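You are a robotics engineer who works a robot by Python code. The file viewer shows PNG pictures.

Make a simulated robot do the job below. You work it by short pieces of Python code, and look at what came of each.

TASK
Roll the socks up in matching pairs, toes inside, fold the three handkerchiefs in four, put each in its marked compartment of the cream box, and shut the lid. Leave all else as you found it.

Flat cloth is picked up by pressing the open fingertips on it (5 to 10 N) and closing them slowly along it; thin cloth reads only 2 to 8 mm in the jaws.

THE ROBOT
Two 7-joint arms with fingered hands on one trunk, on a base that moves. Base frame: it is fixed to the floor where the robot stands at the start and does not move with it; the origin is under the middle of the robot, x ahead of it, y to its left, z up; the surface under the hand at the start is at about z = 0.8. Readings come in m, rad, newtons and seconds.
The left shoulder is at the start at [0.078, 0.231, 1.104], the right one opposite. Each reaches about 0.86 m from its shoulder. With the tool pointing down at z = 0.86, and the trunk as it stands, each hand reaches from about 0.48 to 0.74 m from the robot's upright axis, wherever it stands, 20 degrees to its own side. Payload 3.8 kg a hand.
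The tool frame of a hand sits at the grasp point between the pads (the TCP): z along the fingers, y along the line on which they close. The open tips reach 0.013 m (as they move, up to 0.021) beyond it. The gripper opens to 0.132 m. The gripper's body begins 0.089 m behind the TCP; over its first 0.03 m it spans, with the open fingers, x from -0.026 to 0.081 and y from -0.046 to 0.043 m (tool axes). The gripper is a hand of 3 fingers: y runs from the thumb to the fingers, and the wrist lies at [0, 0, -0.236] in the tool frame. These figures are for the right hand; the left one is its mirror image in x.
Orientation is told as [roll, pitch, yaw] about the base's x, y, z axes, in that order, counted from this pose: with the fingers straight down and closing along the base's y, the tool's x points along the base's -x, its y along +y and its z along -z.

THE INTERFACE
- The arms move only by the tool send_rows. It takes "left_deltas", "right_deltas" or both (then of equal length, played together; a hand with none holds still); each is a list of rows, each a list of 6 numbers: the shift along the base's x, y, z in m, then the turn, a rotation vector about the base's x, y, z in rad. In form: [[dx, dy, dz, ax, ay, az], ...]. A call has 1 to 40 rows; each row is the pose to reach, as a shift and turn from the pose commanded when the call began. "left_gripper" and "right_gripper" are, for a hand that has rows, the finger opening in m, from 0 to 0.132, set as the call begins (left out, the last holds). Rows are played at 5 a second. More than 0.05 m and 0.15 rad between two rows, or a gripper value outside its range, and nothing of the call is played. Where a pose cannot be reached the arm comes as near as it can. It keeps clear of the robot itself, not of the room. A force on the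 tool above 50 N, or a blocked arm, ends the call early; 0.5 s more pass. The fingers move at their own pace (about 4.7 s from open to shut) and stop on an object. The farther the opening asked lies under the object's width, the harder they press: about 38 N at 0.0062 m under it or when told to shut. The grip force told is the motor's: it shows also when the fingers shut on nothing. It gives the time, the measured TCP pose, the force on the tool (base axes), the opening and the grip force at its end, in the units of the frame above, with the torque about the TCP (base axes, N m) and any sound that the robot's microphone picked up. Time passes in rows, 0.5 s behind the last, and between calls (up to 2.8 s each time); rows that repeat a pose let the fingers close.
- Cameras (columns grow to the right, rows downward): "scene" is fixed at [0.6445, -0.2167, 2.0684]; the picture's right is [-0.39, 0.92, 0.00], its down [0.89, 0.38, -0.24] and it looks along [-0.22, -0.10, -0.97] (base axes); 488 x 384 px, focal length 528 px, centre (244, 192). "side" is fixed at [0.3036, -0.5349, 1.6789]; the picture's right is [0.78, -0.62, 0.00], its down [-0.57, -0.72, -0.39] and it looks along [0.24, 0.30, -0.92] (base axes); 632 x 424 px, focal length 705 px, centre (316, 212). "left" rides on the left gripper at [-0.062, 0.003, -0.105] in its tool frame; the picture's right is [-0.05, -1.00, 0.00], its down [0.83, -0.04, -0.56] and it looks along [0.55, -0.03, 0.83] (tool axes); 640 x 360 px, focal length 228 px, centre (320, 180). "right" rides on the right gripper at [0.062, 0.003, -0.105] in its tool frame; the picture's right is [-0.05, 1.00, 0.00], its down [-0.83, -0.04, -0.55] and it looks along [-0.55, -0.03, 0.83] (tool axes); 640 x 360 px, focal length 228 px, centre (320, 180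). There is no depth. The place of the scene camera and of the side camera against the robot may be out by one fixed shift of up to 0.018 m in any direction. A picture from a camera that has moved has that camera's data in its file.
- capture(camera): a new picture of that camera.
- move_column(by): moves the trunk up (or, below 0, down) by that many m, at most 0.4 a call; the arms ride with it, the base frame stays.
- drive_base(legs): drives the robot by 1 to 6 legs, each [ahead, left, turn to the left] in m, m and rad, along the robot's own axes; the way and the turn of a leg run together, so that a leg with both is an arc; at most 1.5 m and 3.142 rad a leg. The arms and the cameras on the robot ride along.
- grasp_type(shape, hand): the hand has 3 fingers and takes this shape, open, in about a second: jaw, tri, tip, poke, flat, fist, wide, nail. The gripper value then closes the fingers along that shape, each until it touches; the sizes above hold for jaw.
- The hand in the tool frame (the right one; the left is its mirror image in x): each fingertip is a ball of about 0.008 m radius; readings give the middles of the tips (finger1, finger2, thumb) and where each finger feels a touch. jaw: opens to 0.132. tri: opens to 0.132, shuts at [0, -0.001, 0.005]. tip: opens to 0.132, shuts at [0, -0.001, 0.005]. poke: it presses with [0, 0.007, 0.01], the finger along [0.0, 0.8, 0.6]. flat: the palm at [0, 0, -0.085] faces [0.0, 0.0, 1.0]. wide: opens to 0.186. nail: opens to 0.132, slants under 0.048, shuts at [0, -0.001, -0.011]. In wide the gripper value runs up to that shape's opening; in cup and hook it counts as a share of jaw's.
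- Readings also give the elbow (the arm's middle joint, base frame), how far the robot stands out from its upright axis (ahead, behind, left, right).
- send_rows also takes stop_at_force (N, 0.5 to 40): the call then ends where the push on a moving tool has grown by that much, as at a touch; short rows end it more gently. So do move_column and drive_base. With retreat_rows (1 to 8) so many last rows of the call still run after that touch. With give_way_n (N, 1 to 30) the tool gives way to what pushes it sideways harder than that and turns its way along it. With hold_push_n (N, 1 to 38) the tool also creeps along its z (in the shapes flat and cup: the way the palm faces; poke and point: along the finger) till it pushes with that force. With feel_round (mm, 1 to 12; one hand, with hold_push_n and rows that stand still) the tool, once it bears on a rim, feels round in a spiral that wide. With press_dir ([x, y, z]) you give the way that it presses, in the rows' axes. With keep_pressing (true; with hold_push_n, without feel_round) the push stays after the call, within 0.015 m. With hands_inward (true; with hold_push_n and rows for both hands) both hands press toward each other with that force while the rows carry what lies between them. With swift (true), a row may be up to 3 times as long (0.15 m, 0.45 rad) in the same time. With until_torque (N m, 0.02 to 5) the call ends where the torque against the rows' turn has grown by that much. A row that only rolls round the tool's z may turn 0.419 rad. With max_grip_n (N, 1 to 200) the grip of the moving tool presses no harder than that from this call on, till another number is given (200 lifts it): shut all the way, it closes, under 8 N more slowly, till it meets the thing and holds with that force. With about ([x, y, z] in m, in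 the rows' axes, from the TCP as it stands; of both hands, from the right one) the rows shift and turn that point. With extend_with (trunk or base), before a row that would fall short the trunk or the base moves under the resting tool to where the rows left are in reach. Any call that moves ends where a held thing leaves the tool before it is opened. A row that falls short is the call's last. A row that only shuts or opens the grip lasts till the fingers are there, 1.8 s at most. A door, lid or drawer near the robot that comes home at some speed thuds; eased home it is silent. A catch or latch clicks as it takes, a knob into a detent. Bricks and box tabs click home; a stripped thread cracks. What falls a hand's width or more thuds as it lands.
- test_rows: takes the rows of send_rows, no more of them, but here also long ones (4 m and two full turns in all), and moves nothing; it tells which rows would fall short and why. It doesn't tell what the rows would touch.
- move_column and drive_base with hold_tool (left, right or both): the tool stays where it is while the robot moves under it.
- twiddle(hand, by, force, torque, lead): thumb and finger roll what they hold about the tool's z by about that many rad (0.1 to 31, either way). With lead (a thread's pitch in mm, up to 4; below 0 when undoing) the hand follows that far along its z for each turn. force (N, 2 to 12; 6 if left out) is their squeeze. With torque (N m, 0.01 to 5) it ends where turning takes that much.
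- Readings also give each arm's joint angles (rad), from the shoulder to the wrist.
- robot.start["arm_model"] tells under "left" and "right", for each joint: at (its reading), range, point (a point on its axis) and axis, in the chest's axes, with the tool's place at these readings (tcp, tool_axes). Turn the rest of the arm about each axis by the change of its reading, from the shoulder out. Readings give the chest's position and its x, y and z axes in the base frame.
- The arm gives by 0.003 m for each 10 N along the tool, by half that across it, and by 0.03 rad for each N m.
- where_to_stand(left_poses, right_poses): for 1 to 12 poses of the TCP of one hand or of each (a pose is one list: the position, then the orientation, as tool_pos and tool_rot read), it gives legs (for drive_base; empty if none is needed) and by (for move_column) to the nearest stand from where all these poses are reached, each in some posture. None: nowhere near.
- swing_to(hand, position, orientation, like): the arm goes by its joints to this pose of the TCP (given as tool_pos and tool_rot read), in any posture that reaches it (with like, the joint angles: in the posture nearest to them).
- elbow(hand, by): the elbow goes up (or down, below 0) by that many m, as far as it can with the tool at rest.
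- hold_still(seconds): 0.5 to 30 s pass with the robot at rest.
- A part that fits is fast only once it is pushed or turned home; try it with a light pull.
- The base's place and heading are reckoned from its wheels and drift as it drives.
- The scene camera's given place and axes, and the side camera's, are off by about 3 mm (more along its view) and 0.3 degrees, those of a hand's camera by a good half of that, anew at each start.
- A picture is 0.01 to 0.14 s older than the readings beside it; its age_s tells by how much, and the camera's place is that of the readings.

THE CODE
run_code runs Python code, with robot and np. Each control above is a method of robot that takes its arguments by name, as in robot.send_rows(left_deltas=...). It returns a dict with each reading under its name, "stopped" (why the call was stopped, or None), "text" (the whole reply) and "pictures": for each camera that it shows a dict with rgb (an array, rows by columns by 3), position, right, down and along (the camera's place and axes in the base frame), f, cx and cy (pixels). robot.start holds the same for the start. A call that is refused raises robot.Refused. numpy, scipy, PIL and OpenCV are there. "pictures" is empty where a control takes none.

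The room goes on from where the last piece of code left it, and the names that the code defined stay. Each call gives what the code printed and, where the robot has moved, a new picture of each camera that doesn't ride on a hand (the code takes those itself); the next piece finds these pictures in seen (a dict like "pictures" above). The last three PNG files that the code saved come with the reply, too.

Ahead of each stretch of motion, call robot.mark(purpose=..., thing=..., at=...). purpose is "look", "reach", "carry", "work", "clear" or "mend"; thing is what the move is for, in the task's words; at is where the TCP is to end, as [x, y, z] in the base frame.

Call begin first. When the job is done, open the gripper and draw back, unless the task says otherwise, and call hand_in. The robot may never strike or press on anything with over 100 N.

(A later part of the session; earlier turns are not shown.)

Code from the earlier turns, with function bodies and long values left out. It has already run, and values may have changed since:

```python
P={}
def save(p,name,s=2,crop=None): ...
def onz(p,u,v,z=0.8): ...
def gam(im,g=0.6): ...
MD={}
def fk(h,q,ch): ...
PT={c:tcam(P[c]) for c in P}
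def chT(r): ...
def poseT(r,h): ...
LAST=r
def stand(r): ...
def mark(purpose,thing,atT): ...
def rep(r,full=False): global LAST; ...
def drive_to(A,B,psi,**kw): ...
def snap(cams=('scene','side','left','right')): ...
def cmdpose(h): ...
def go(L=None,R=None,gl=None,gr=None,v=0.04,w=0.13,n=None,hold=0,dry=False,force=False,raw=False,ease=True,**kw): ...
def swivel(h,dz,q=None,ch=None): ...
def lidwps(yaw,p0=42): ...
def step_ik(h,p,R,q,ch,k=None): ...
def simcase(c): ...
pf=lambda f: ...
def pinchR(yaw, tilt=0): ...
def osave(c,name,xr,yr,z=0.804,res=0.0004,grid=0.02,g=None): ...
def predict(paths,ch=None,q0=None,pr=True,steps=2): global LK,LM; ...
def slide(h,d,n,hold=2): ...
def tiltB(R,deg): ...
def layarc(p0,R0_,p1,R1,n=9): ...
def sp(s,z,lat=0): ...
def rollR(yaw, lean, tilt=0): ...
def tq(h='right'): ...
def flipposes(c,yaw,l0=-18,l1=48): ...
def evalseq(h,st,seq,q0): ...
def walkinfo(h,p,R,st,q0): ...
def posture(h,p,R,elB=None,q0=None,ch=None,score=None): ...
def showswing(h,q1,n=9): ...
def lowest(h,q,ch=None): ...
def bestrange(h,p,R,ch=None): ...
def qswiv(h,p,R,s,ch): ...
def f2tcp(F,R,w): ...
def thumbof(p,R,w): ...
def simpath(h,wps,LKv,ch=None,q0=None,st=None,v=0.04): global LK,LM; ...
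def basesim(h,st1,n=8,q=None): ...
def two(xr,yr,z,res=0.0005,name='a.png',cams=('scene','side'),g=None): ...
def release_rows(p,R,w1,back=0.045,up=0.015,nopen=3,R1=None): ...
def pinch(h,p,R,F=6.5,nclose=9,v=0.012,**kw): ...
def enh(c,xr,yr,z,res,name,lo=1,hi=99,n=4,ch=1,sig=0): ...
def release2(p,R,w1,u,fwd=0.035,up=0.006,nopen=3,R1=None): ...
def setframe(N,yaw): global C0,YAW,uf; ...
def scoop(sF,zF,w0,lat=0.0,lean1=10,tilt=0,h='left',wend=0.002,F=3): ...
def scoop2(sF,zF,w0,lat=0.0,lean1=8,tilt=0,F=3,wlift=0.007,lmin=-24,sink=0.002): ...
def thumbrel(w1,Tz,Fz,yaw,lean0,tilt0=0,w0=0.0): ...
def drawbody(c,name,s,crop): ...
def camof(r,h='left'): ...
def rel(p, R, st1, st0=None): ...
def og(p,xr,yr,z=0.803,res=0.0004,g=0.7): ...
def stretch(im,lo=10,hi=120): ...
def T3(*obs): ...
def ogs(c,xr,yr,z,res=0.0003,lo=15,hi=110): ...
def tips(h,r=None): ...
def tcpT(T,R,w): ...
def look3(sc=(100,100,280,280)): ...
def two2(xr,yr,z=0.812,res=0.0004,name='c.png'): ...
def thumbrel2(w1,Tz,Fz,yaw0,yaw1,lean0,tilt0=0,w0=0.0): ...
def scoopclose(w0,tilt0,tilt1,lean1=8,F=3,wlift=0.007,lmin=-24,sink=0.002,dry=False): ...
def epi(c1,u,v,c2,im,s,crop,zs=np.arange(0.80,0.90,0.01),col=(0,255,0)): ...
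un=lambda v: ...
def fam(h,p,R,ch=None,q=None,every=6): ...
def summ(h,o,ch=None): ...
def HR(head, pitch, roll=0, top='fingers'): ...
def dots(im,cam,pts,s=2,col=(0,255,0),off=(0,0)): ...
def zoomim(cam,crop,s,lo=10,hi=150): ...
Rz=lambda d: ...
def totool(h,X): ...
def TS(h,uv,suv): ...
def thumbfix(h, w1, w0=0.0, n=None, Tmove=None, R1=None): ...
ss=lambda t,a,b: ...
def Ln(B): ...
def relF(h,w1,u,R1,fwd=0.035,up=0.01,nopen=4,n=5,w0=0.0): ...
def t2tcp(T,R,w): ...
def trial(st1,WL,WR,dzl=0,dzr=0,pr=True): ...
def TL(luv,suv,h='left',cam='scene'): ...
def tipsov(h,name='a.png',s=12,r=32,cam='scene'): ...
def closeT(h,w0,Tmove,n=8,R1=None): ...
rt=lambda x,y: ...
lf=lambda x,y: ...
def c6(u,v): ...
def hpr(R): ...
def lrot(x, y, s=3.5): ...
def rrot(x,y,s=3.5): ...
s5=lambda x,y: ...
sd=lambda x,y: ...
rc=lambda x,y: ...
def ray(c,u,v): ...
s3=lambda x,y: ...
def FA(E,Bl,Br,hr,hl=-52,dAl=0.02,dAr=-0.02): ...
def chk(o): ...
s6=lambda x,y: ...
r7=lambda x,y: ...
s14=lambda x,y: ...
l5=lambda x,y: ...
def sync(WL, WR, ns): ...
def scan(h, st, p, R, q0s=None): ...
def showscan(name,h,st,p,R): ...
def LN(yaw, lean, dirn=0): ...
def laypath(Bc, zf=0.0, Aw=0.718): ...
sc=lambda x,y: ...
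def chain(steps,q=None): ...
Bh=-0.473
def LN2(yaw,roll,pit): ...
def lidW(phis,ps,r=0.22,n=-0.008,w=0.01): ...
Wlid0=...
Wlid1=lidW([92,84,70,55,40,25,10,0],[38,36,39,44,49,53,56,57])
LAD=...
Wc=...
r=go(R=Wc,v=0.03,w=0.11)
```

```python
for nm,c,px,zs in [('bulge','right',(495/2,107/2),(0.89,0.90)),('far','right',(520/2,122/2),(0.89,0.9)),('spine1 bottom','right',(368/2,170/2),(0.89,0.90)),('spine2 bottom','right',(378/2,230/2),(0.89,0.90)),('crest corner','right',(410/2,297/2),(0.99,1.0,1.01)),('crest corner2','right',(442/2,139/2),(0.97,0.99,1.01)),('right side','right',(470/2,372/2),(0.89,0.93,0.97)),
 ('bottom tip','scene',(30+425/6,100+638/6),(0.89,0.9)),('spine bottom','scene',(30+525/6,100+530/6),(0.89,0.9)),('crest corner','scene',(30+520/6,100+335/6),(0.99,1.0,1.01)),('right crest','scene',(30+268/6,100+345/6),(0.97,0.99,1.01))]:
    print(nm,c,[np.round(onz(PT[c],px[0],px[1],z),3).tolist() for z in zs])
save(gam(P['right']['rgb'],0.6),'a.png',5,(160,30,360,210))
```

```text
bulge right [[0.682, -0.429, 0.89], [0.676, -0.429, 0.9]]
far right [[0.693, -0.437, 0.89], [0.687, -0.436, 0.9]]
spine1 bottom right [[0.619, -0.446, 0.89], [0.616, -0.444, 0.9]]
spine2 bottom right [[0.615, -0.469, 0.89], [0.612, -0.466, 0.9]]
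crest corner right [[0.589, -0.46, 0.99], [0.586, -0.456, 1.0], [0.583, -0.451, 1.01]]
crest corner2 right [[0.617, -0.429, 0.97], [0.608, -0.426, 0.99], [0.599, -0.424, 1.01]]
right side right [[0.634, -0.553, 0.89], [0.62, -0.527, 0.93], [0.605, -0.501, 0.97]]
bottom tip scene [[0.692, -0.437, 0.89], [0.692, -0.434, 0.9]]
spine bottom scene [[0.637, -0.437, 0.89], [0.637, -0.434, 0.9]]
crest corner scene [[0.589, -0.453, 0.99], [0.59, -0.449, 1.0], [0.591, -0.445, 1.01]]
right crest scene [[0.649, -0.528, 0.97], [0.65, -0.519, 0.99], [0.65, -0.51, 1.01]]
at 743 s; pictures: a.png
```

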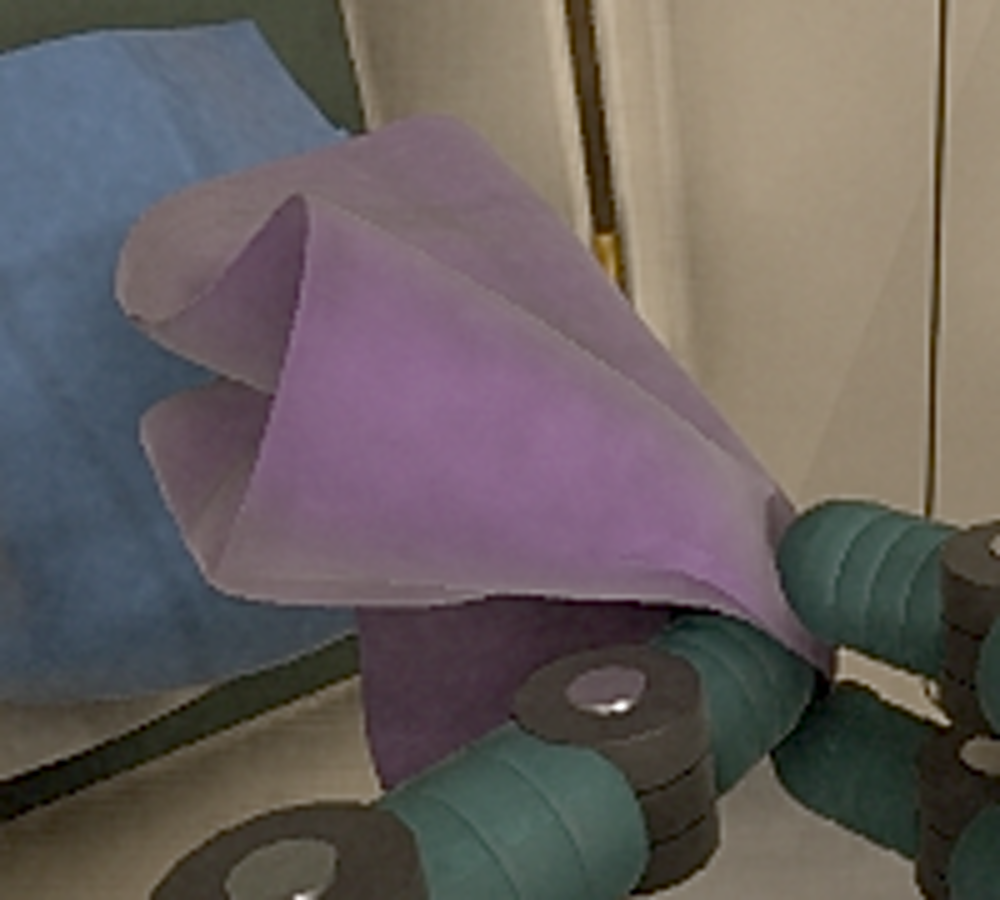

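```python
print(MD['right']['rng'].round(2).tolist())
p0,R0=cmdpose('right')
Wf=[(np.array([0.612,-0.470,1.037]),HR(0,47,60)),(np.array([0.598,-0.467,1.035]),HR(0,47,120)),(np.array([0.595,-0.467,1.025]),HR(0,46,180))]
print(np.abs(HR(0,46,180)-HR(0,46,top='thumb')).max())
LADf=[(np.array(p),HR(0,pt,180)) for p,pt in [((0.615,-0.47,0.985),43),((0.625,-0.47,0.94),40),((0.615,-0.47,0.90),33),((0.598,-0.47,0.868),24),((0.59,-0.47,0.85),16)]]
chain([('flip',stand(LAST),Wf,0),('lad',stand(LAST),LADf,0)])
go(R=Wf,w=0.14,dry=True);
```

```text
[[-1.15, 2.97], [-0.4, 2.57], [-2.57, 2.57], [0.03, 2.51], [-2.86, 2.86], [-2.01, 2.01], [-3.0, 3.0]]
1.4416719434932304
flip LK 1.0 sw0 24 False err 0.0435 elB -0.491..-0.106 sw -115 q2min -0.38 q4 1.72..1.98 q6 -1.60..0.10 q7 0.16..2.98 qend [ 2.2  -0.26  2.49  1.78  0.6   0.1   1.82] wallR 0.044 row 0/38 sph 5
flip LK 0.0 sw0 24 False err 0.0435 elB -0.491..-0.108 sw -116 q2min -0.38 q4 1.72..1.98 q6 -1.60..0.09 q7 0.16..2.98 qend [ 2.21 -0.25  2.51  1.78  0.43  0.09  1.99] wallR 0.044 row 0/38 sph 5
lad LK 1.0 sw0 -116 False err 0.0002 elB -0.160..-0.113 sw -112 q2min -0.24 q4 1.28..1.72 q6 0.12..0.54 q7 1.76..2.00 qend [ 1.78 -0.18  2.38  1.28  0.49  0.54  1.76] wallR 0.167 row 1/7 sph 0
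lad LK 0.0 sw0 -116 False err 0.0002 elB -0.167..-0.113 sw -118 q2min -0.24 q4 1.28..1.72 q6 0.12..0.52 q7 1.88..2.04 qend [ 1.82 -0.14  2.48  1.28  0.31  0.52  1.88] wallR 0.167 row 1/7 sph 0
 pred right 24 rows; err 0.049 wallL 0.396 wallR 0.149 back 0.259 table 0.083 box 0.089 atlim [np.int64(2), np.int64(3), np.int64(7)] el [ 0.285 -0.106  1.266] q [ 2.21 -0.25  2.51  1.79  0.48  0.08  1.93]
   alt right elbow B range -0.304 -0.105 end [ 0.285 -0.105  1.263] ok False
at 744 s; pictures: scene, side
```

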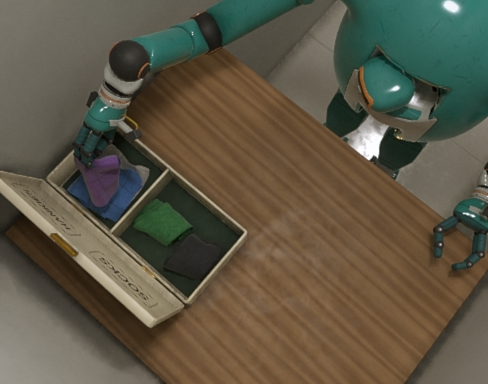

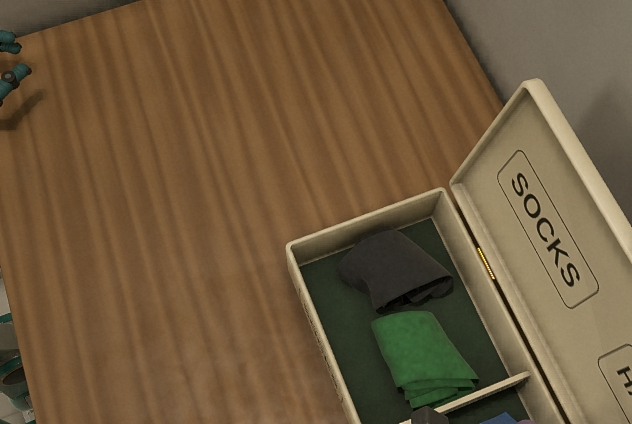

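```python
Wf=[(np.array([0.612,-0.470,1.037]),HR(0,47,-52)),(np.array([0.598,-0.467,1.035]),HR(0,47,-104)),(np.array([0.595,-0.467,1.025]),HR(0,45,-155))]
LADf=[(np.array(p),HR(0,pt,-157)) for p,pt in [((0.615,-0.47,0.985),43),((0.625,-0.47,0.94),40),((0.615,-0.47,0.90),33),((0.598,-0.47,0.868),24),((0.59,-0.47,0.85),16)]]
chain([('flip',stand(LAST),Wf,0),('lad',stand(LAST),LADf,0)])
go(R=Wf,w=0.14,dry=True);
```

```text
flip LK 1.0 sw0 24 True err 0.0001 elB -0.491..-0.397 sw 23 q2min 0.39 q4 1.71..1.88 q6 -1.86..-1.61 q7 -0.90..0.90 qend [ 0.79  0.39 -0.04  1.76 -0.57 -1.85 -0.9 ] wallR 0.044 row 0/23 sph 5
flip LK 0.0 sw0 24 True err 0.0002 elB -0.491..-0.409 sw 53 q2min 0.45 q4 1.71..1.88 q6 -1.99..-1.61 q7 -0.48..0.91 qend [ 0.88  0.77 -0.43  1.76 -0.1  -1.99 -0.48] wallR 0.044 row 0/23 sph 5
lad LK 1.0 sw0 53 False err 0.0001 elB -0.481..-0.438 sw 51 q2min 0.60 q4 1.28..1.71 q6 -1.94..-1.81 q7 -0.68..-0.49 qend [ 0.86  0.6  -0.5   1.28 -0.02 -1.87 -0.68] wallR 0.054 row 0/7 sph 5
lad LK 0.0 sw0 53 False err 0.0001 elB -0.483..-0.443 sw 53 q2min 0.62 q4 1.28..1.71 q6 -1.94..-1.81 q7 -0.65..-0.46 qend [ 0.87  0.62 -0.55  1.28  0.03 -1.87 -0.65] wallR 0.052 row 0/7 sph 5
 pred right 21 rows; err 0.000 wallL 0.602 wallR 0.065 back 0.255 table 0.083 box 0.085 atlim [np.int64(6)] el [ 0.276 -0.47   1.006] q [ 0.84  0.69 -0.32  1.77 -0.22 -1.98 -0.59]
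   alt right elbow B range -0.392 -0.318 end [ 0.266 -0.387  0.952] ok True
at 744 s; pictures: scene, side
```

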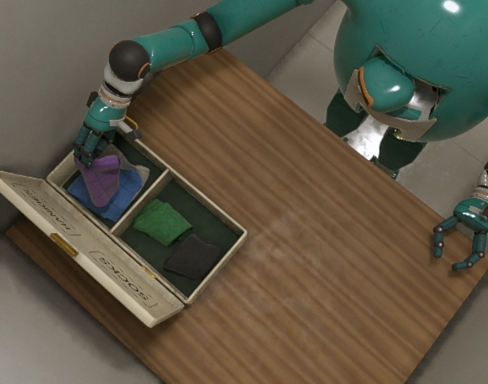

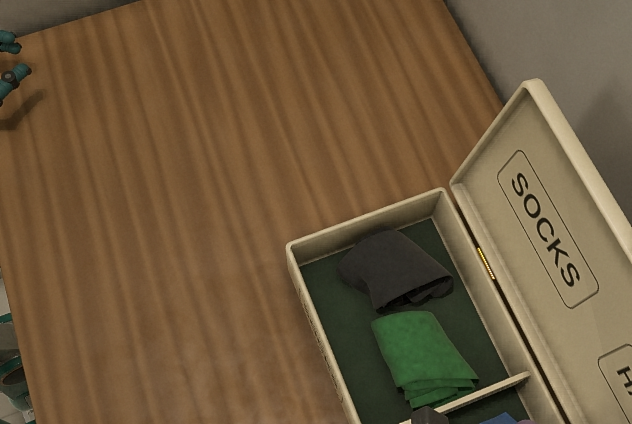

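```python
import types
used={}
for k_,v_ in list(globals().items()):
    if isinstance(v_,types.FunctionType):
        def names(co):
            out=set(co.co_names)
            for c_ in co.co_consts:
                if isinstance(c_,types.CodeType): out|=names(c_)
            return out
        for n_ in names(v_.__code__):
            if n_ in globals() and not isinstance(globals()[n_],(types.FunctionType,types.ModuleType,type)): used.setdefault(n_,[]).append(k_)
for k_,v_ in used.items(): print(k_,v_[:6])
```

```text
RT ['T2B', 'B2T', 'chT', 'poseT', 'swing', 'poseB']
T ['B2T', 'R2rpy', 'chest', 'ik', 'chT', 'poseT']
R0 ['rpy2R', 'R2rpy', 'Rt', 'f_']
MD ['fk', 'ik', 'family', 'nullwalk', 'step_ik', 'f']
QREST ['step_ik']
LM ['step_ik', 'predict', 'simpath']
KN ['step_ik']
LK ['step_ik', 'predict', 'simpath']
x ['minimize']
ch ['costL', 'costR', 'costR2', 'costR3', 'costR4']
qdL ['costL']
chL ['costL', 'stagecost']
qL ['costL']
chR ['costR']
qR ['costR', 'costR2', 'costR3', 'costR4', 'cost2']
qd ['costR', 'costR4', 'cost2']
TH ['stand']
robot ['mark', 'drive_to', 'swing', 'reachq', 'snap', 'cmdpose']
LOG ['rep']
LAST ['rep', 'drive_to', 'swing', 'cmdpose', 'swivel', '_predict']
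sh ['reachq']
UP ['f', 'evalseq', 'walkinfo', 'basesim', 'trial', 'scan']
P ['snap', 'look3', 'tipsov']
PT ['snap', 'osave', 'two', 'enh', 'drawbody', 'T3']
LIDOPEN ['boxd']
BOX ['boxd']
LIDB ['boxd']
HG ['lidpt']
ZT ['clr', '_predict', 'trial']
pi ['layarc']
C0 ['sp', 'setframe']
uf ['sp', 'setframe']
c_ ['showswing']
YAW ['setframe', 'scoop', 'scoop2', 'scoopclose']
sl ['scoop', 'scoop2']
crop ['drawbody']
OS ['TS']
x0 ['sc']
y0 ['sc']
OFF ['TL', 'tipsov']
at 744 s; pictures: none, as the robot has not moved
```

```python
R0=np.diag([-1.,1.,-1.])
print(poseT(LAST,'right')[1].round(2), np.abs(poseT(LAST,'right')[1]-HR(0,46)).max(), np.abs(HR(0,46,180)-HR(0,46,top='thumb')).max())
print(np.abs(fk('right',np.array(LAST['right_joint angles']),chT(LAST))[1]-poseT(LAST,'right')[1]).max())
Wf=[(np.array([0.612,-0.470,1.037]),HR(0,47,-52)),(np.array([0.598,-0.467,1.035]),HR(0,47,-104)),(np.array([0.595,-0.467,1.025]),HR(0,45,-155))]
LADf=[(np.array(p),HR(0,pt,-157)) for p,pt in [((0.615,-0.47,0.985),43),((0.625,-0.47,0.94),40),((0.615,-0.47,0.90),33),((0.598,-0.47,0.868),24),((0.59,-0.47,0.85),16)]]
chain([('flip',stand(LAST),Wf,0),('lad',stand(LAST),LADf,0)])
go(R=Wf,w=0.14,dry=True);
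```

```text
[[-0.    0.69  0.72]
 [ 1.    0.01 -0.  ]
 [-0.    0.72 -0.69]] 0.005487286789960722 5.291603248384153e-16
0.0013609032517439383
flip LK 1.0 sw0 24 False err 0.0001 elB -0.613..-0.499 sw 72 q2min 0.70 q4 1.76..1.88 q6 -1.61..-1.20 q7 -2.05..0.07 qend [ 0.6   1.31 -0.22  1.88  0.96 -1.2  -2.05] wallR -0.078 row 21/22 sph 5
flip LK 0.0 sw0 24 False err 0.0001 elB -0.613..-0.499 sw 72 q2min 0.70 q4 1.76..1.88 q6 -1.61..-1.20 q7 -2.05..0.07 qend [ 0.6   1.31 -0.22  1.88  0.96 -1.2  -2.05] wallR -0.078 row 21/22 sph 5
lad LK 1.0 sw0 72 False err 0.0002 elB -0.608..-0.557 sw 70 q2min 1.05 q4 1.38..1.83 q6 -1.38..-1.14 q7 -2.35..-2.09 qend [ 0.8   1.05 -0.51  1.38  1.07 -1.38 -2.35] wallR -0.073 row 0/7 sph 5
lad LK 0.0 sw0 72 False err 0.0002 elB -0.608..-0.557 sw 70 q2min 1.05 q4 1.38..1.83 q6 -1.38..-1.14 q7 -2.35..-2.09 qend [ 0.8   1.05 -0.51  1.38  1.07 -1.38 -2.35] wallR -0.073 row 0/7 sph 5
 pred right 21 rows; err 0.000 wallL 0.712 wallR -0.079 back 0.304 table 0.118 box 0.134 atlim [] el [ 0.178 -0.614  1.116] q [ 0.59  1.32 -0.2   1.89  0.97 -1.2  -2.05]
at 744 s; pictures: scene, side
```

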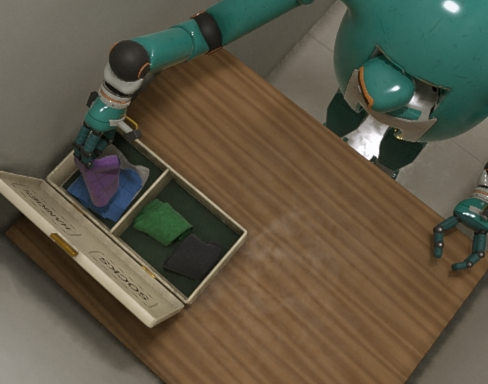

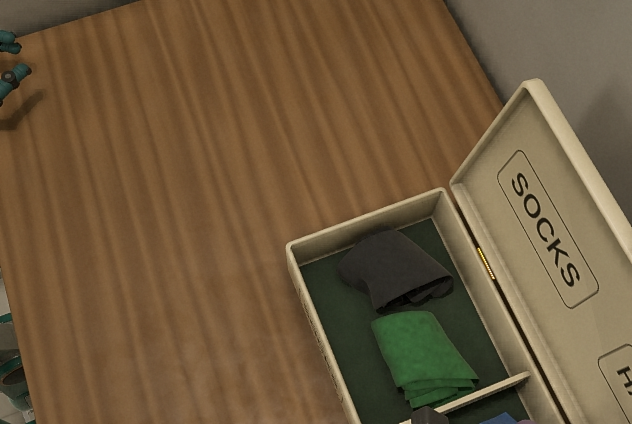

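```python
for pt0,re in [(48,180),(52,185),(55,195)]:
    Wf=[(np.array([0.615,-0.470,1.037]),HR(0,pt0,re/3)),(np.array([0.602,-0.467,1.035]),HR(0,pt0,re*2/3)),(np.array([0.598,-0.467,1.02]),HR(0,pt0-2,re))]
    LADf=[(np.array(p),HR(0,pt,re)) for p,pt in [((0.615,-0.47,0.985),45),((0.625,-0.47,0.94),41),((0.615,-0.47,0.90),34),((0.598,-0.47,0.868),25),((0.592,-0.47,0.852),18)]]
    print(pt0,re);chain([('flip',stand(LAST),Wf,0),('lad',stand(LAST),LADf,0)])
```

```text
48 180
flip LK 1.0 sw0 24 True err 0.0002 elB -0.491..-0.261 sw -40 q2min -0.03 q4 1.76..1.91 q6 -1.83..-1.62 q7 0.16..2.35 qend [ 1.13 -0.03  1.06  1.9  -0.26 -1.79  2.35] wallR 0.044 row 0/26 sph 5
flip LK 0.0 sw0 24 True err 0.0002 elB -0.491..-0.261 sw -40 q2min -0.03 q4 1.76..1.91 q6 -1.83..-1.62 q7 0.16..2.35 qend [ 1.13 -0.03  1.06  1.9  -0.26 -1.79  2.35] wallR 0.044 row 0/26 sph 5
lad LK 1.0 sw0 -40 True err 0.0002 elB -0.288..-0.261 sw -38 q2min -0.04 q4 1.43..1.86 q6 -1.74..-1.61 q7 2.35..2.44 qend [ 1.05  0.03  1.07  1.43 -0.48 -1.72  2.44] wallR 0.048 row 1/7 sph 2
lad LK 0.0 sw0 -40 True err 0.0002 elB -0.289..-0.262 sw -37 q2min -0.04 q4 1.43..1.86 q6 -1.74..-1.61 q7 2.35..2.45 qend [ 1.05  0.03  1.06  1.43 -0.48 -1.72  2.45] wallR 0.048 row 1/7 sph 2
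52 185
flip LK 1.0 sw0 24 True err 0.0002 elB -0.491..-0.246 sw -44 q2min -0.08 q4 1.76..1.95 q6 -1.77..-1.62 q7 0.16..2.37 qend [ 1.15 -0.08  1.13  1.95 -0.24 -1.73  2.37] wallR 0.044 row 0/26 sph 5
flip LK 0.0 sw0 24 True err 0.0002 elB -0.491..-0.246 sw -44 q2min -0.08 q4 1.76..1.95 q6 -1.76..-1.62 q7 0.16..2.37 qend [ 1.15 -0.08  1.13  1.95 -0.24 -1.73  2.37] wallR 0.044 row 0/26 sph 5
lad LK 1.0 sw0 -44 True err 0.0002 elB -0.282..-0.250 sw -40 q2min -0.07 q4 1.43..1.88 q6 -1.71..-1.60 q7 2.38..2.50 qend [ 1.08  0.01  1.11  1.43 -0.52 -1.7   2.5 ] wallR 0.048 row 3/7 sph 2
lad LK 0.0 sw0 -44 True err 0.0002 elB -0.282..-0.250 sw -40 q2min -0.07 q4 1.43..1.88 q6 -1.71..-1.60 q7 2.38..2.50 qend [ 1.08  0.01  1.11  1.43 -0.52 -1.7   2.5 ] wallR 0.048 row 3/7 sph 2
55 195
flip LK 1.0 sw0 24 True err 0.0002 elB -0.491..-0.231 sw -48 q2min -0.13 q4 1.76..1.98 q6 -1.72..-1.62 q7 0.16..2.47 qend [ 1.19 -0.13  1.22  1.98 -0.23 -1.68  2.47] wallR 0.044 row 0/28 sph 5
flip LK 0.0 sw0 24 True err 0.0002 elB -0.491..-0.231 sw -48 q2min -0.13 q4 1.76..1.98 q6 -1.72..-1.62 q7 0.16..2.47 qend [ 1.19 -0.13  1.22  1.98 -0.23 -1.68  2.47] wallR 0.044 row 0/28 sph 5
lad LK 1.0 sw0 -48 True err 0.0002 elB -0.272..-0.236 sw -45 q2min -0.11 q4 1.43..1.91 q6 -1.67..-1.58 q7 2.49..2.63 qend [ 1.13 -0.01  1.19  1.43 -0.58 -1.67  2.63] wallR 0.050 row 1/7 sph 2
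lad LK 0.0 sw0 -48 True err 0.0002 elB -0.272..-0.236 sw -45 q2min -0.11 q4 1.43..1.91 q6 -1.67..-1.58 q7 2.49..2.63 qend [ 1.13 -0.01  1.19  1.43 -0.58 -1.67  2.63] wallR 0.050 row 1/7 sph 2
at 744 s; pictures: none, as the robot has not moved
```

```python
pt0,re=48,185
Wf=[(np.array([0.615,-0.470,1.04]),HR(0,pt0,re/3)),(np.array([0.600,-0.468,1.04]),HR(0,pt0,re*2/3)),(np.array([0.595,-0.468,1.022]),HR(0,pt0-2,re))]
r=go(R=Wf,w=0.14)
if r is not None:
    print(tips('right'),'sw',lowest('right',np.array(LAST['right_joint angles'])))
    snap(['right','scene','side'])
    save(stretch(P['right']['rgb'],5,170),'a.png',2)
    save(gam(P['scene']['rgb'],0.7),'b.png',6,(30,100,180,250))
```

```text
pred right 25 rows; err 0.000 wallL 0.546 wallR 0.046 back 0.303 table 0.088 box 0.133 atlim [] el [ 0.311 -0.256  1.008] q [ 1.15 -0.04  1.09  1.93 -0.28 -1.81  2.4 ]
   alt right elbow B range -0.489 -0.257 end [ 0.311 -0.257  1.007] ok True
t 749.1 stand [-2.000e-03 -8.900e-02  4.753e+00] stopped: None
  L p [0.2777 0.241  0.885 ] z [ 0.99  0.11 -0.05] y [-0.11  0.99  0.01] w 0.0320 gf 0.0 F [ 0.6 -0.6  1.2] el [-0.25   0.178  0.95 ] q [-0.7   0.2  -0.04  2.33  0.31  0.03  1.45]
  R p [ 0.5945 -0.4681  1.0214] z [ 0.72 -0.   -0.69] y [-0.69  0.09 -0.72] w 0.0000 gf 7.0 F [-1.8  0.3 -0.7] el [ 0.311 -0.253  1.009] q [ 1.16 -0.04  1.1   1.93 -0.29 -1.8   2.4 ]
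   > right joints allow a turn about the tool's z of: [1.745, -6.283]
   > stops so far: 2
['right_fingertips: [[0.0123, 0.0071, 0.0063], [-0.0124, 0.0035, 0.0063], [0.0001, -0.0043, 0.0047]]'] sw -42.20550401753505
at 750 s; pictures: scene, side, a.png, b.png
```

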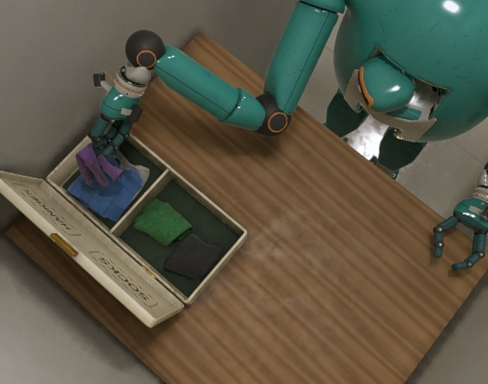

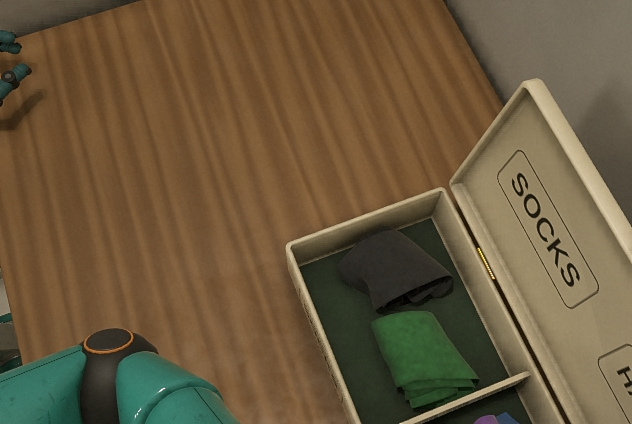

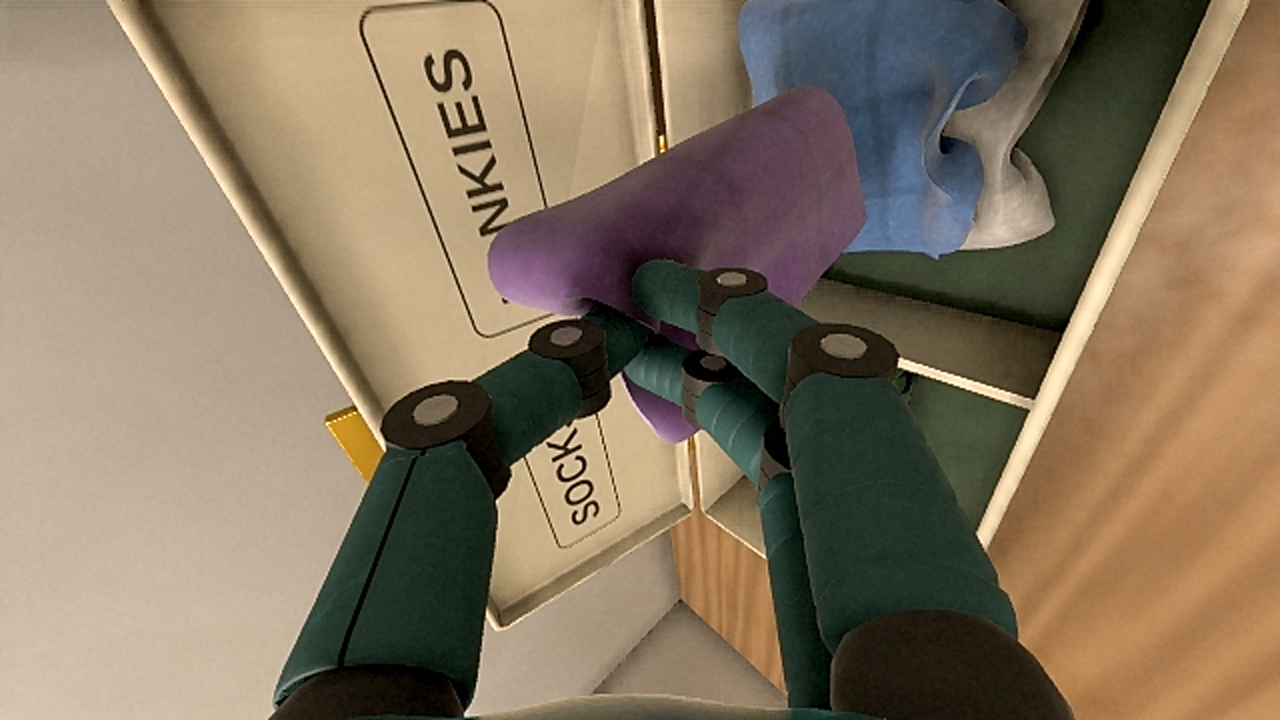

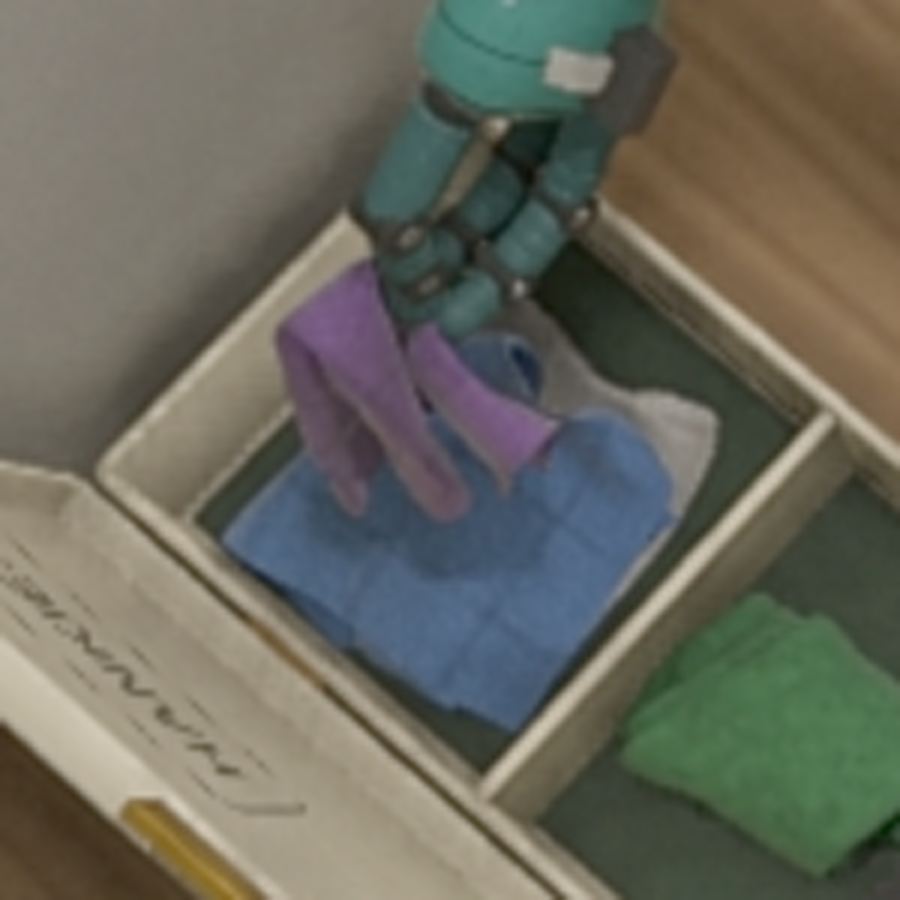

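```python
def sc6(u,v): return (30+u/6,100+v/6)
for nm,c,px,zs in [('spine1 bottom','scene',sc6(357,515),(0.88,0.9)),('spine2 bottom','scene',sc6(452,520),(0.88,0.9)),('crest R corner','scene',sc6(278,330),(0.99,1.01,1.03)),('L a','scene',sc6(556,428),(0.9,0.94,0.98)),('L b','scene',sc6(505,490),(0.9,0.94,0.98)),('pinch','scene',sc6(400,325),(1.02,)),
  ('bot R','right',(812/2,88/2),(0.87,0.885,0.9)),('bot mid','right',(865/2,220/2),(0.87,0.885,0.9)),('bot L','right',(800/2,303/2),(0.87,0.885,0.9)),('crest R','right',(490/2,262/2),(0.99,1.01,1.02)),('crest L','right',(675/2,442/2),(0.96,0.98,1.0)),
  ('side a','side',(487,417),(0.88,0.92,0.96,0.98))]:
    print(nm,c,[np.round(onz(PT[c],px[0],px[1],z),3).tolist() for z in zs])
print(T3(('scene',)+sc6(278,330),('right',490/2,262/2)),T3(('scene',)+sc6(530,460),('right',675/2,442/2)))
save(gam(P['right']['rgb'],0.55),'a.png',4,(220,20,470,240))
save(gam(P['side']['rgb'],0.6),'b.png',10,(440,385,540,424))
save(gam(P['scene']['rgb'],0.6),'c.png',14,(65,130,135,200))
```

```text
spine1 bottom scene [[0.674, -0.495, 0.88], [0.674, -0.487, 0.9]]
spine2 bottom scene [[0.652, -0.465, 0.88], [0.652, -0.458, 0.9]]
crest R corner scene [[0.644, -0.52, 0.99], [0.644, -0.511, 1.01], [0.645, -0.502, 1.03]]
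L a scene [[0.6, -0.453, 0.9], [0.603, -0.438, 0.94], [0.606, -0.423, 0.98]]
L b scene [[0.631, -0.45, 0.9], [0.632, -0.436, 0.94], [0.634, -0.421, 0.98]]
pinch scene [[0.616, -0.475, 1.02]]
bot R right [[0.632, -0.507, 0.87], [0.624, -0.509, 0.885], [0.616, -0.51, 0.9]]
bot mid right [[0.602, -0.451, 0.87], [0.595, -0.457, 0.885], [0.589, -0.462, 0.9]]
bot L right [[0.632, -0.4, 0.87], [0.624, -0.409, 0.885], [0.616, -0.418, 0.9]]
crest R right [[0.752, -0.447, 0.99], [0.703, -0.464, 1.01], [0.679, -0.472, 1.02]]
crest L right [[0.654, -0.346, 0.96], [0.632, -0.375, 0.98], [0.61, -0.403, 1.0]]
side a side [[0.654, -0.406, 0.88], [0.644, -0.407, 0.92], [0.633, -0.408, 0.96], [0.628, -0.408, 0.98]]
(array([ 0.6425, -0.4912,  1.0385]), [array([3.2, 1. ]), array([-9. , -8.2])]) (array([ 0.6151, -0.4091,  1.0023]), [array([ 3.6, -0.9]), array([-7.5, -6.6])])
at 750 s; pictures: a.png, b.png, c.png
```

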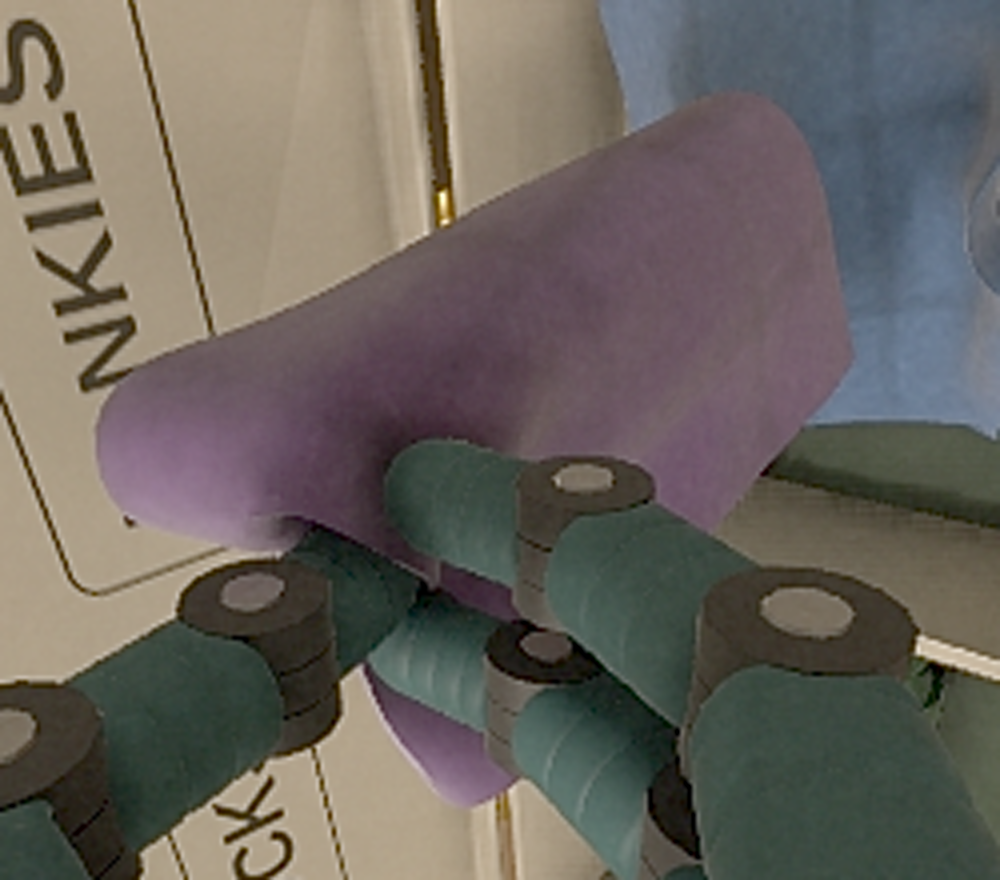

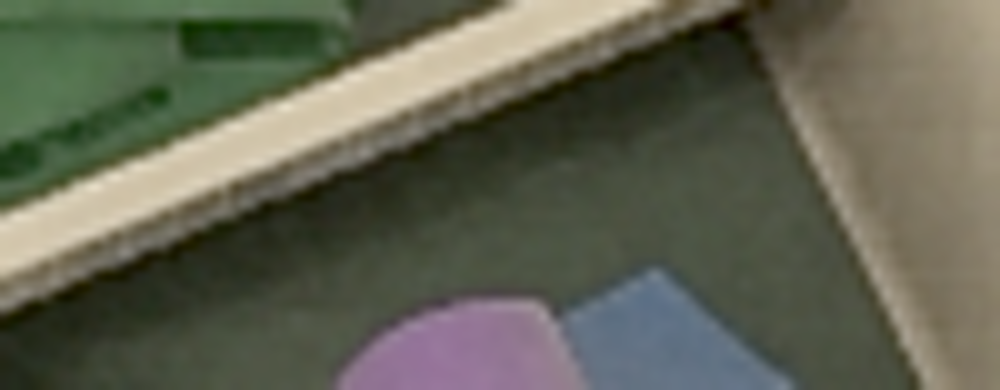

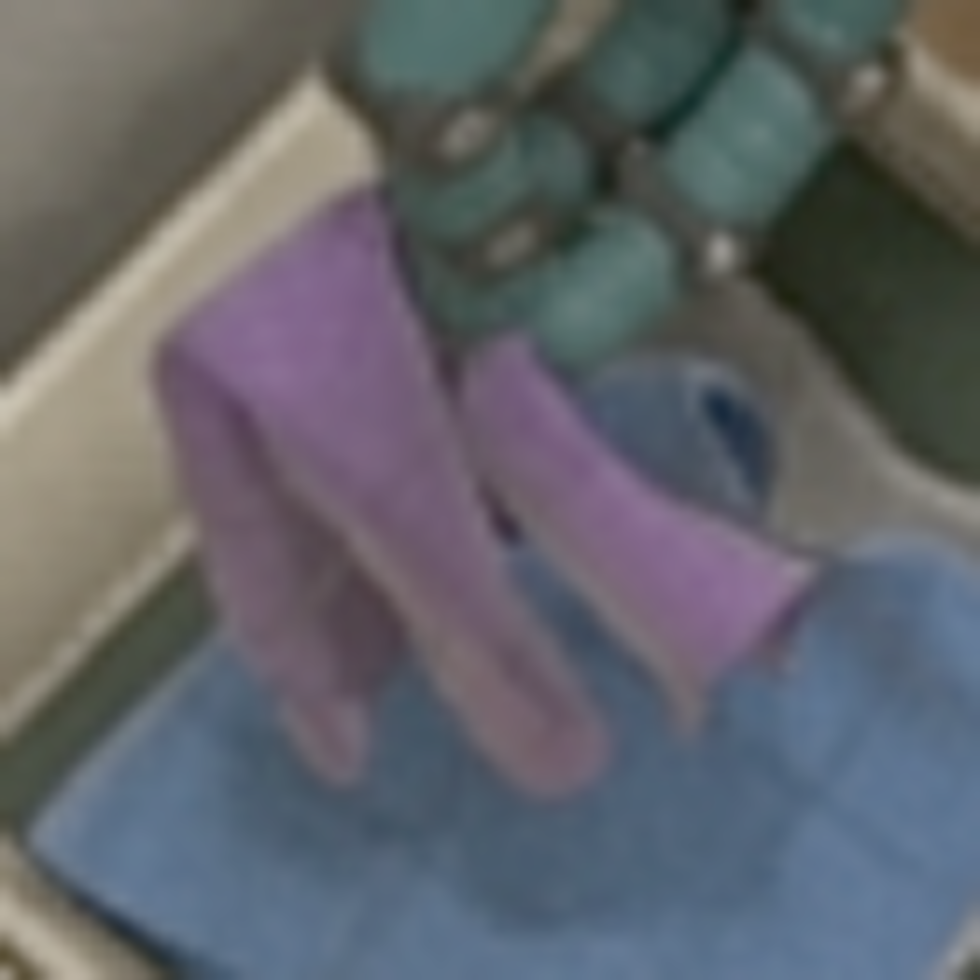

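```python
for hd,rl in [(-20,195),(-25,190),(-15,200)]:
    Wd=[(np.array([0.612,-0.474,1.002]),HR(hd*0.6,46,185+(rl-185)*0.6)),(np.array([0.65,-0.478,0.983]),HR(hd,46,rl)),(np.array([0.685,-0.478,0.972]),HR(hd,45,rl))]
    We=[(np.array(p),HR(h_,pt,r_)) for p,h_,pt,r_ in [((0.675,-0.478,0.95),hd,43,rl),((0.64,-0.478,0.93),hd*0.8,38,rl),((0.605,-0.478,0.905),hd*0.6,31,rl-3),((0.582,-0.478,0.882),hd*0.4,26,rl-5)]]
    print(hd,rl);chain([('down',stand(LAST),Wd,0),('lay',stand(LAST),We,0)])
```

```text
-20 195
down LK 1.0 sw0 -42 True err 0.0002 elB -0.247..-0.220 sw -55 q2min -0.15 q4 1.51..1.93 q6 -1.76..-1.22 q7 2.44..2.90 qend [ 1.34 -0.11  1.29  1.51 -0.67 -1.22  2.89] wallR 0.051 row 0/6 sph 2
down LK 0.0 sw0 -42 True err 0.0002 elB -0.249..-0.223 sw -46 q2min -0.14 q4 1.50..1.93 q6 -1.76..-1.28 q7 2.45..2.98 qend [ 1.24 -0.08  1.13  1.5  -0.59 -1.28  2.98] wallR 0.051 row 0/6 sph 2
lay LK 1.0 sw0 -46 True err 0.0001 elB -0.229..-0.215 sw -55 q2min -0.14 q4 1.51..1.65 q6 -1.57..-1.23 q7 2.48..2.90 qend [ 1.23 -0.12  1.36  1.65 -0.66 -1.57  2.48] wallR 0.050 row 4/5 sph 2
lay LK 0.0 sw0 -46 True err 0.0001 elB -0.253..-0.237 sw -44 q2min -0.10 q4 1.51..1.65 q6 -1.66..-1.29 q7 2.61..2.98 qend [ 1.09 -0.08  1.16  1.65 -0.53 -1.66  2.61] wallR 0.050 row 4/5 sph 2
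-25 190
down LK 1.0 sw0 -42 True err 0.0002 elB -0.246..-0.215 sw -55 q2min -0.16 q4 1.49..1.94 q6 -1.75..-1.18 q7 2.44..2.93 qend [ 1.34 -0.13  1.27  1.49 -0.74 -1.18  2.92] wallR 0.052 row 0/6 sph 2
down LK 0.0 sw0 -42 True err 0.0001 elB -0.248..-0.219 sw -49 q2min -0.16 q4 1.49..1.94 q6 -1.75..-1.23 q7 2.45..2.98 qend [ 1.27 -0.1   1.16  1.49 -0.69 -1.23  2.98] wallR 0.052 row 0/6 sph 2
lay LK 1.0 sw0 -49 True err 0.0001 elB -0.223..-0.206 sw -58 q2min -0.17 q4 1.49..1.66 q6 -1.54..-1.18 q7 2.41..2.91 qend [ 1.26 -0.14  1.4   1.65 -0.69 -1.54  2.41] wallR 0.050 row 5/6 sph 2
lay LK 0.0 sw0 -49 True err 0.0001 elB -0.244..-0.226 sw -47 q2min -0.13 q4 1.49..1.65 q6 -1.62..-1.23 q7 2.53..2.98 qend [ 1.13 -0.1   1.21  1.65 -0.58 -1.62  2.53] wallR 0.050 row 5/6 sph 2
-15 200
down LK 1.0 sw0 -42 True err 0.0002 elB -0.248..-0.226 sw -56 q2min -0.13 q4 1.51..1.93 q6 -1.76..-1.26 q7 2.44..2.87 qend [ 1.34 -0.09  1.31  1.51 -0.6  -1.26  2.86] wallR 0.050 row 0/6 sph 2
down LK 0.0 sw0 -42 True err 0.0002 elB -0.249..-0.228 sw -48 q2min -0.13 q4 1.51..1.93 q6 -1.76..-1.32 q7 2.45..2.95 qend [ 1.25 -0.06  1.17  1.51 -0.53 -1.32  2.95] wallR 0.050 row 0/6 sph 2
lay LK 1.0 sw0 -48 True err 0.0001 elB -0.232..-0.221 sw -56 q2min -0.13 q4 1.52..1.65 q6 -1.58..-1.27 q7 2.53..2.87 qend [ 1.23 -0.12  1.37  1.65 -0.65 -1.58  2.53] wallR 0.049 row 4/5 sph 2
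lay LK 0.0 sw0 -48 True err 0.0001 elB -0.253..-0.241 sw -45 q2min -0.09 q4 1.51..1.65 q6 -1.66..-1.32 q7 2.65..2.94 qend [ 1.1  -0.08  1.19  1.64 -0.53 -1.66  2.65] wallR 0.049 row 4/5 sph 2
at 750 s; pictures: none, as the robot has not moved
```

```python
hd,rl=-16,195
Wd=[(np.array([0.608,-0.474,0.998]),HR(-10,46,191)),(np.array([0.64,-0.478,0.982]),HR(hd,46,rl)),(np.array([0.672,-0.478,0.975]),HR(hd,45,rl))]
r=go(R=Wd,v=0.015,w=0.08)
if r is not None:
    print(tips('right'),'sw',lowest('right',np.array(LAST['right_joint angles'])))
    snap(['right','scene','side'])
    save(stretch(P['right']['rgb'],5,170),'a.png',2)
    save(gam(P['scene']['rgb'],0.65),'b.png',9,(40,125,150,235))
```

```text
pred right 9 rows; err 0.000 wallL 0.515 wallR 0.052 back 0.256 table 0.134 box 0.086 atlim [] el [ 0.316 -0.238  1.025] q [ 1.22 -0.08  1.14  1.59 -0.52 -1.36  2.87]
   alt right elbow B range -0.248 -0.223 end [ 0.322 -0.223  1.043] ok True
t 751.9 stand [-2.000e-03 -8.900e-02  4.753e+00] stopped: None
  L p [0.2777 0.2409 0.885 ] z [ 0.99  0.11 -0.05] y [-0.11  0.99  0.01] w 0.0320 gf 0.1 F [ 0.6 -0.6  1.1] el [-0.25   0.178  0.949] q [-0.7   0.2  -0.04  2.33  0.31  0.03  1.45]
  R p [ 0.6713 -0.4783  0.9747] z [ 0.68 -0.2  -0.7 ] y [-0.58  0.43 -0.69] w 0.0000 gf 7.3 F [-2.1  0.4 -0.6] el [ 0.318 -0.229  1.033] q [ 1.25 -0.1   1.2   1.59 -0.55 -1.33  2.83]
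   > right joints allow a turn about the tool's z of: [1.047, -6.283]
   > stops so far: 2
['right_fingertips: [[0.0123, 0.0071, 0.0063], [-0.0124, 0.0035, 0.0063], [0.0001, -0.0043, 0.0047]]'] sw -49.49065331645611
at 753 s; pictures: scene, side, a.png, b.png
```

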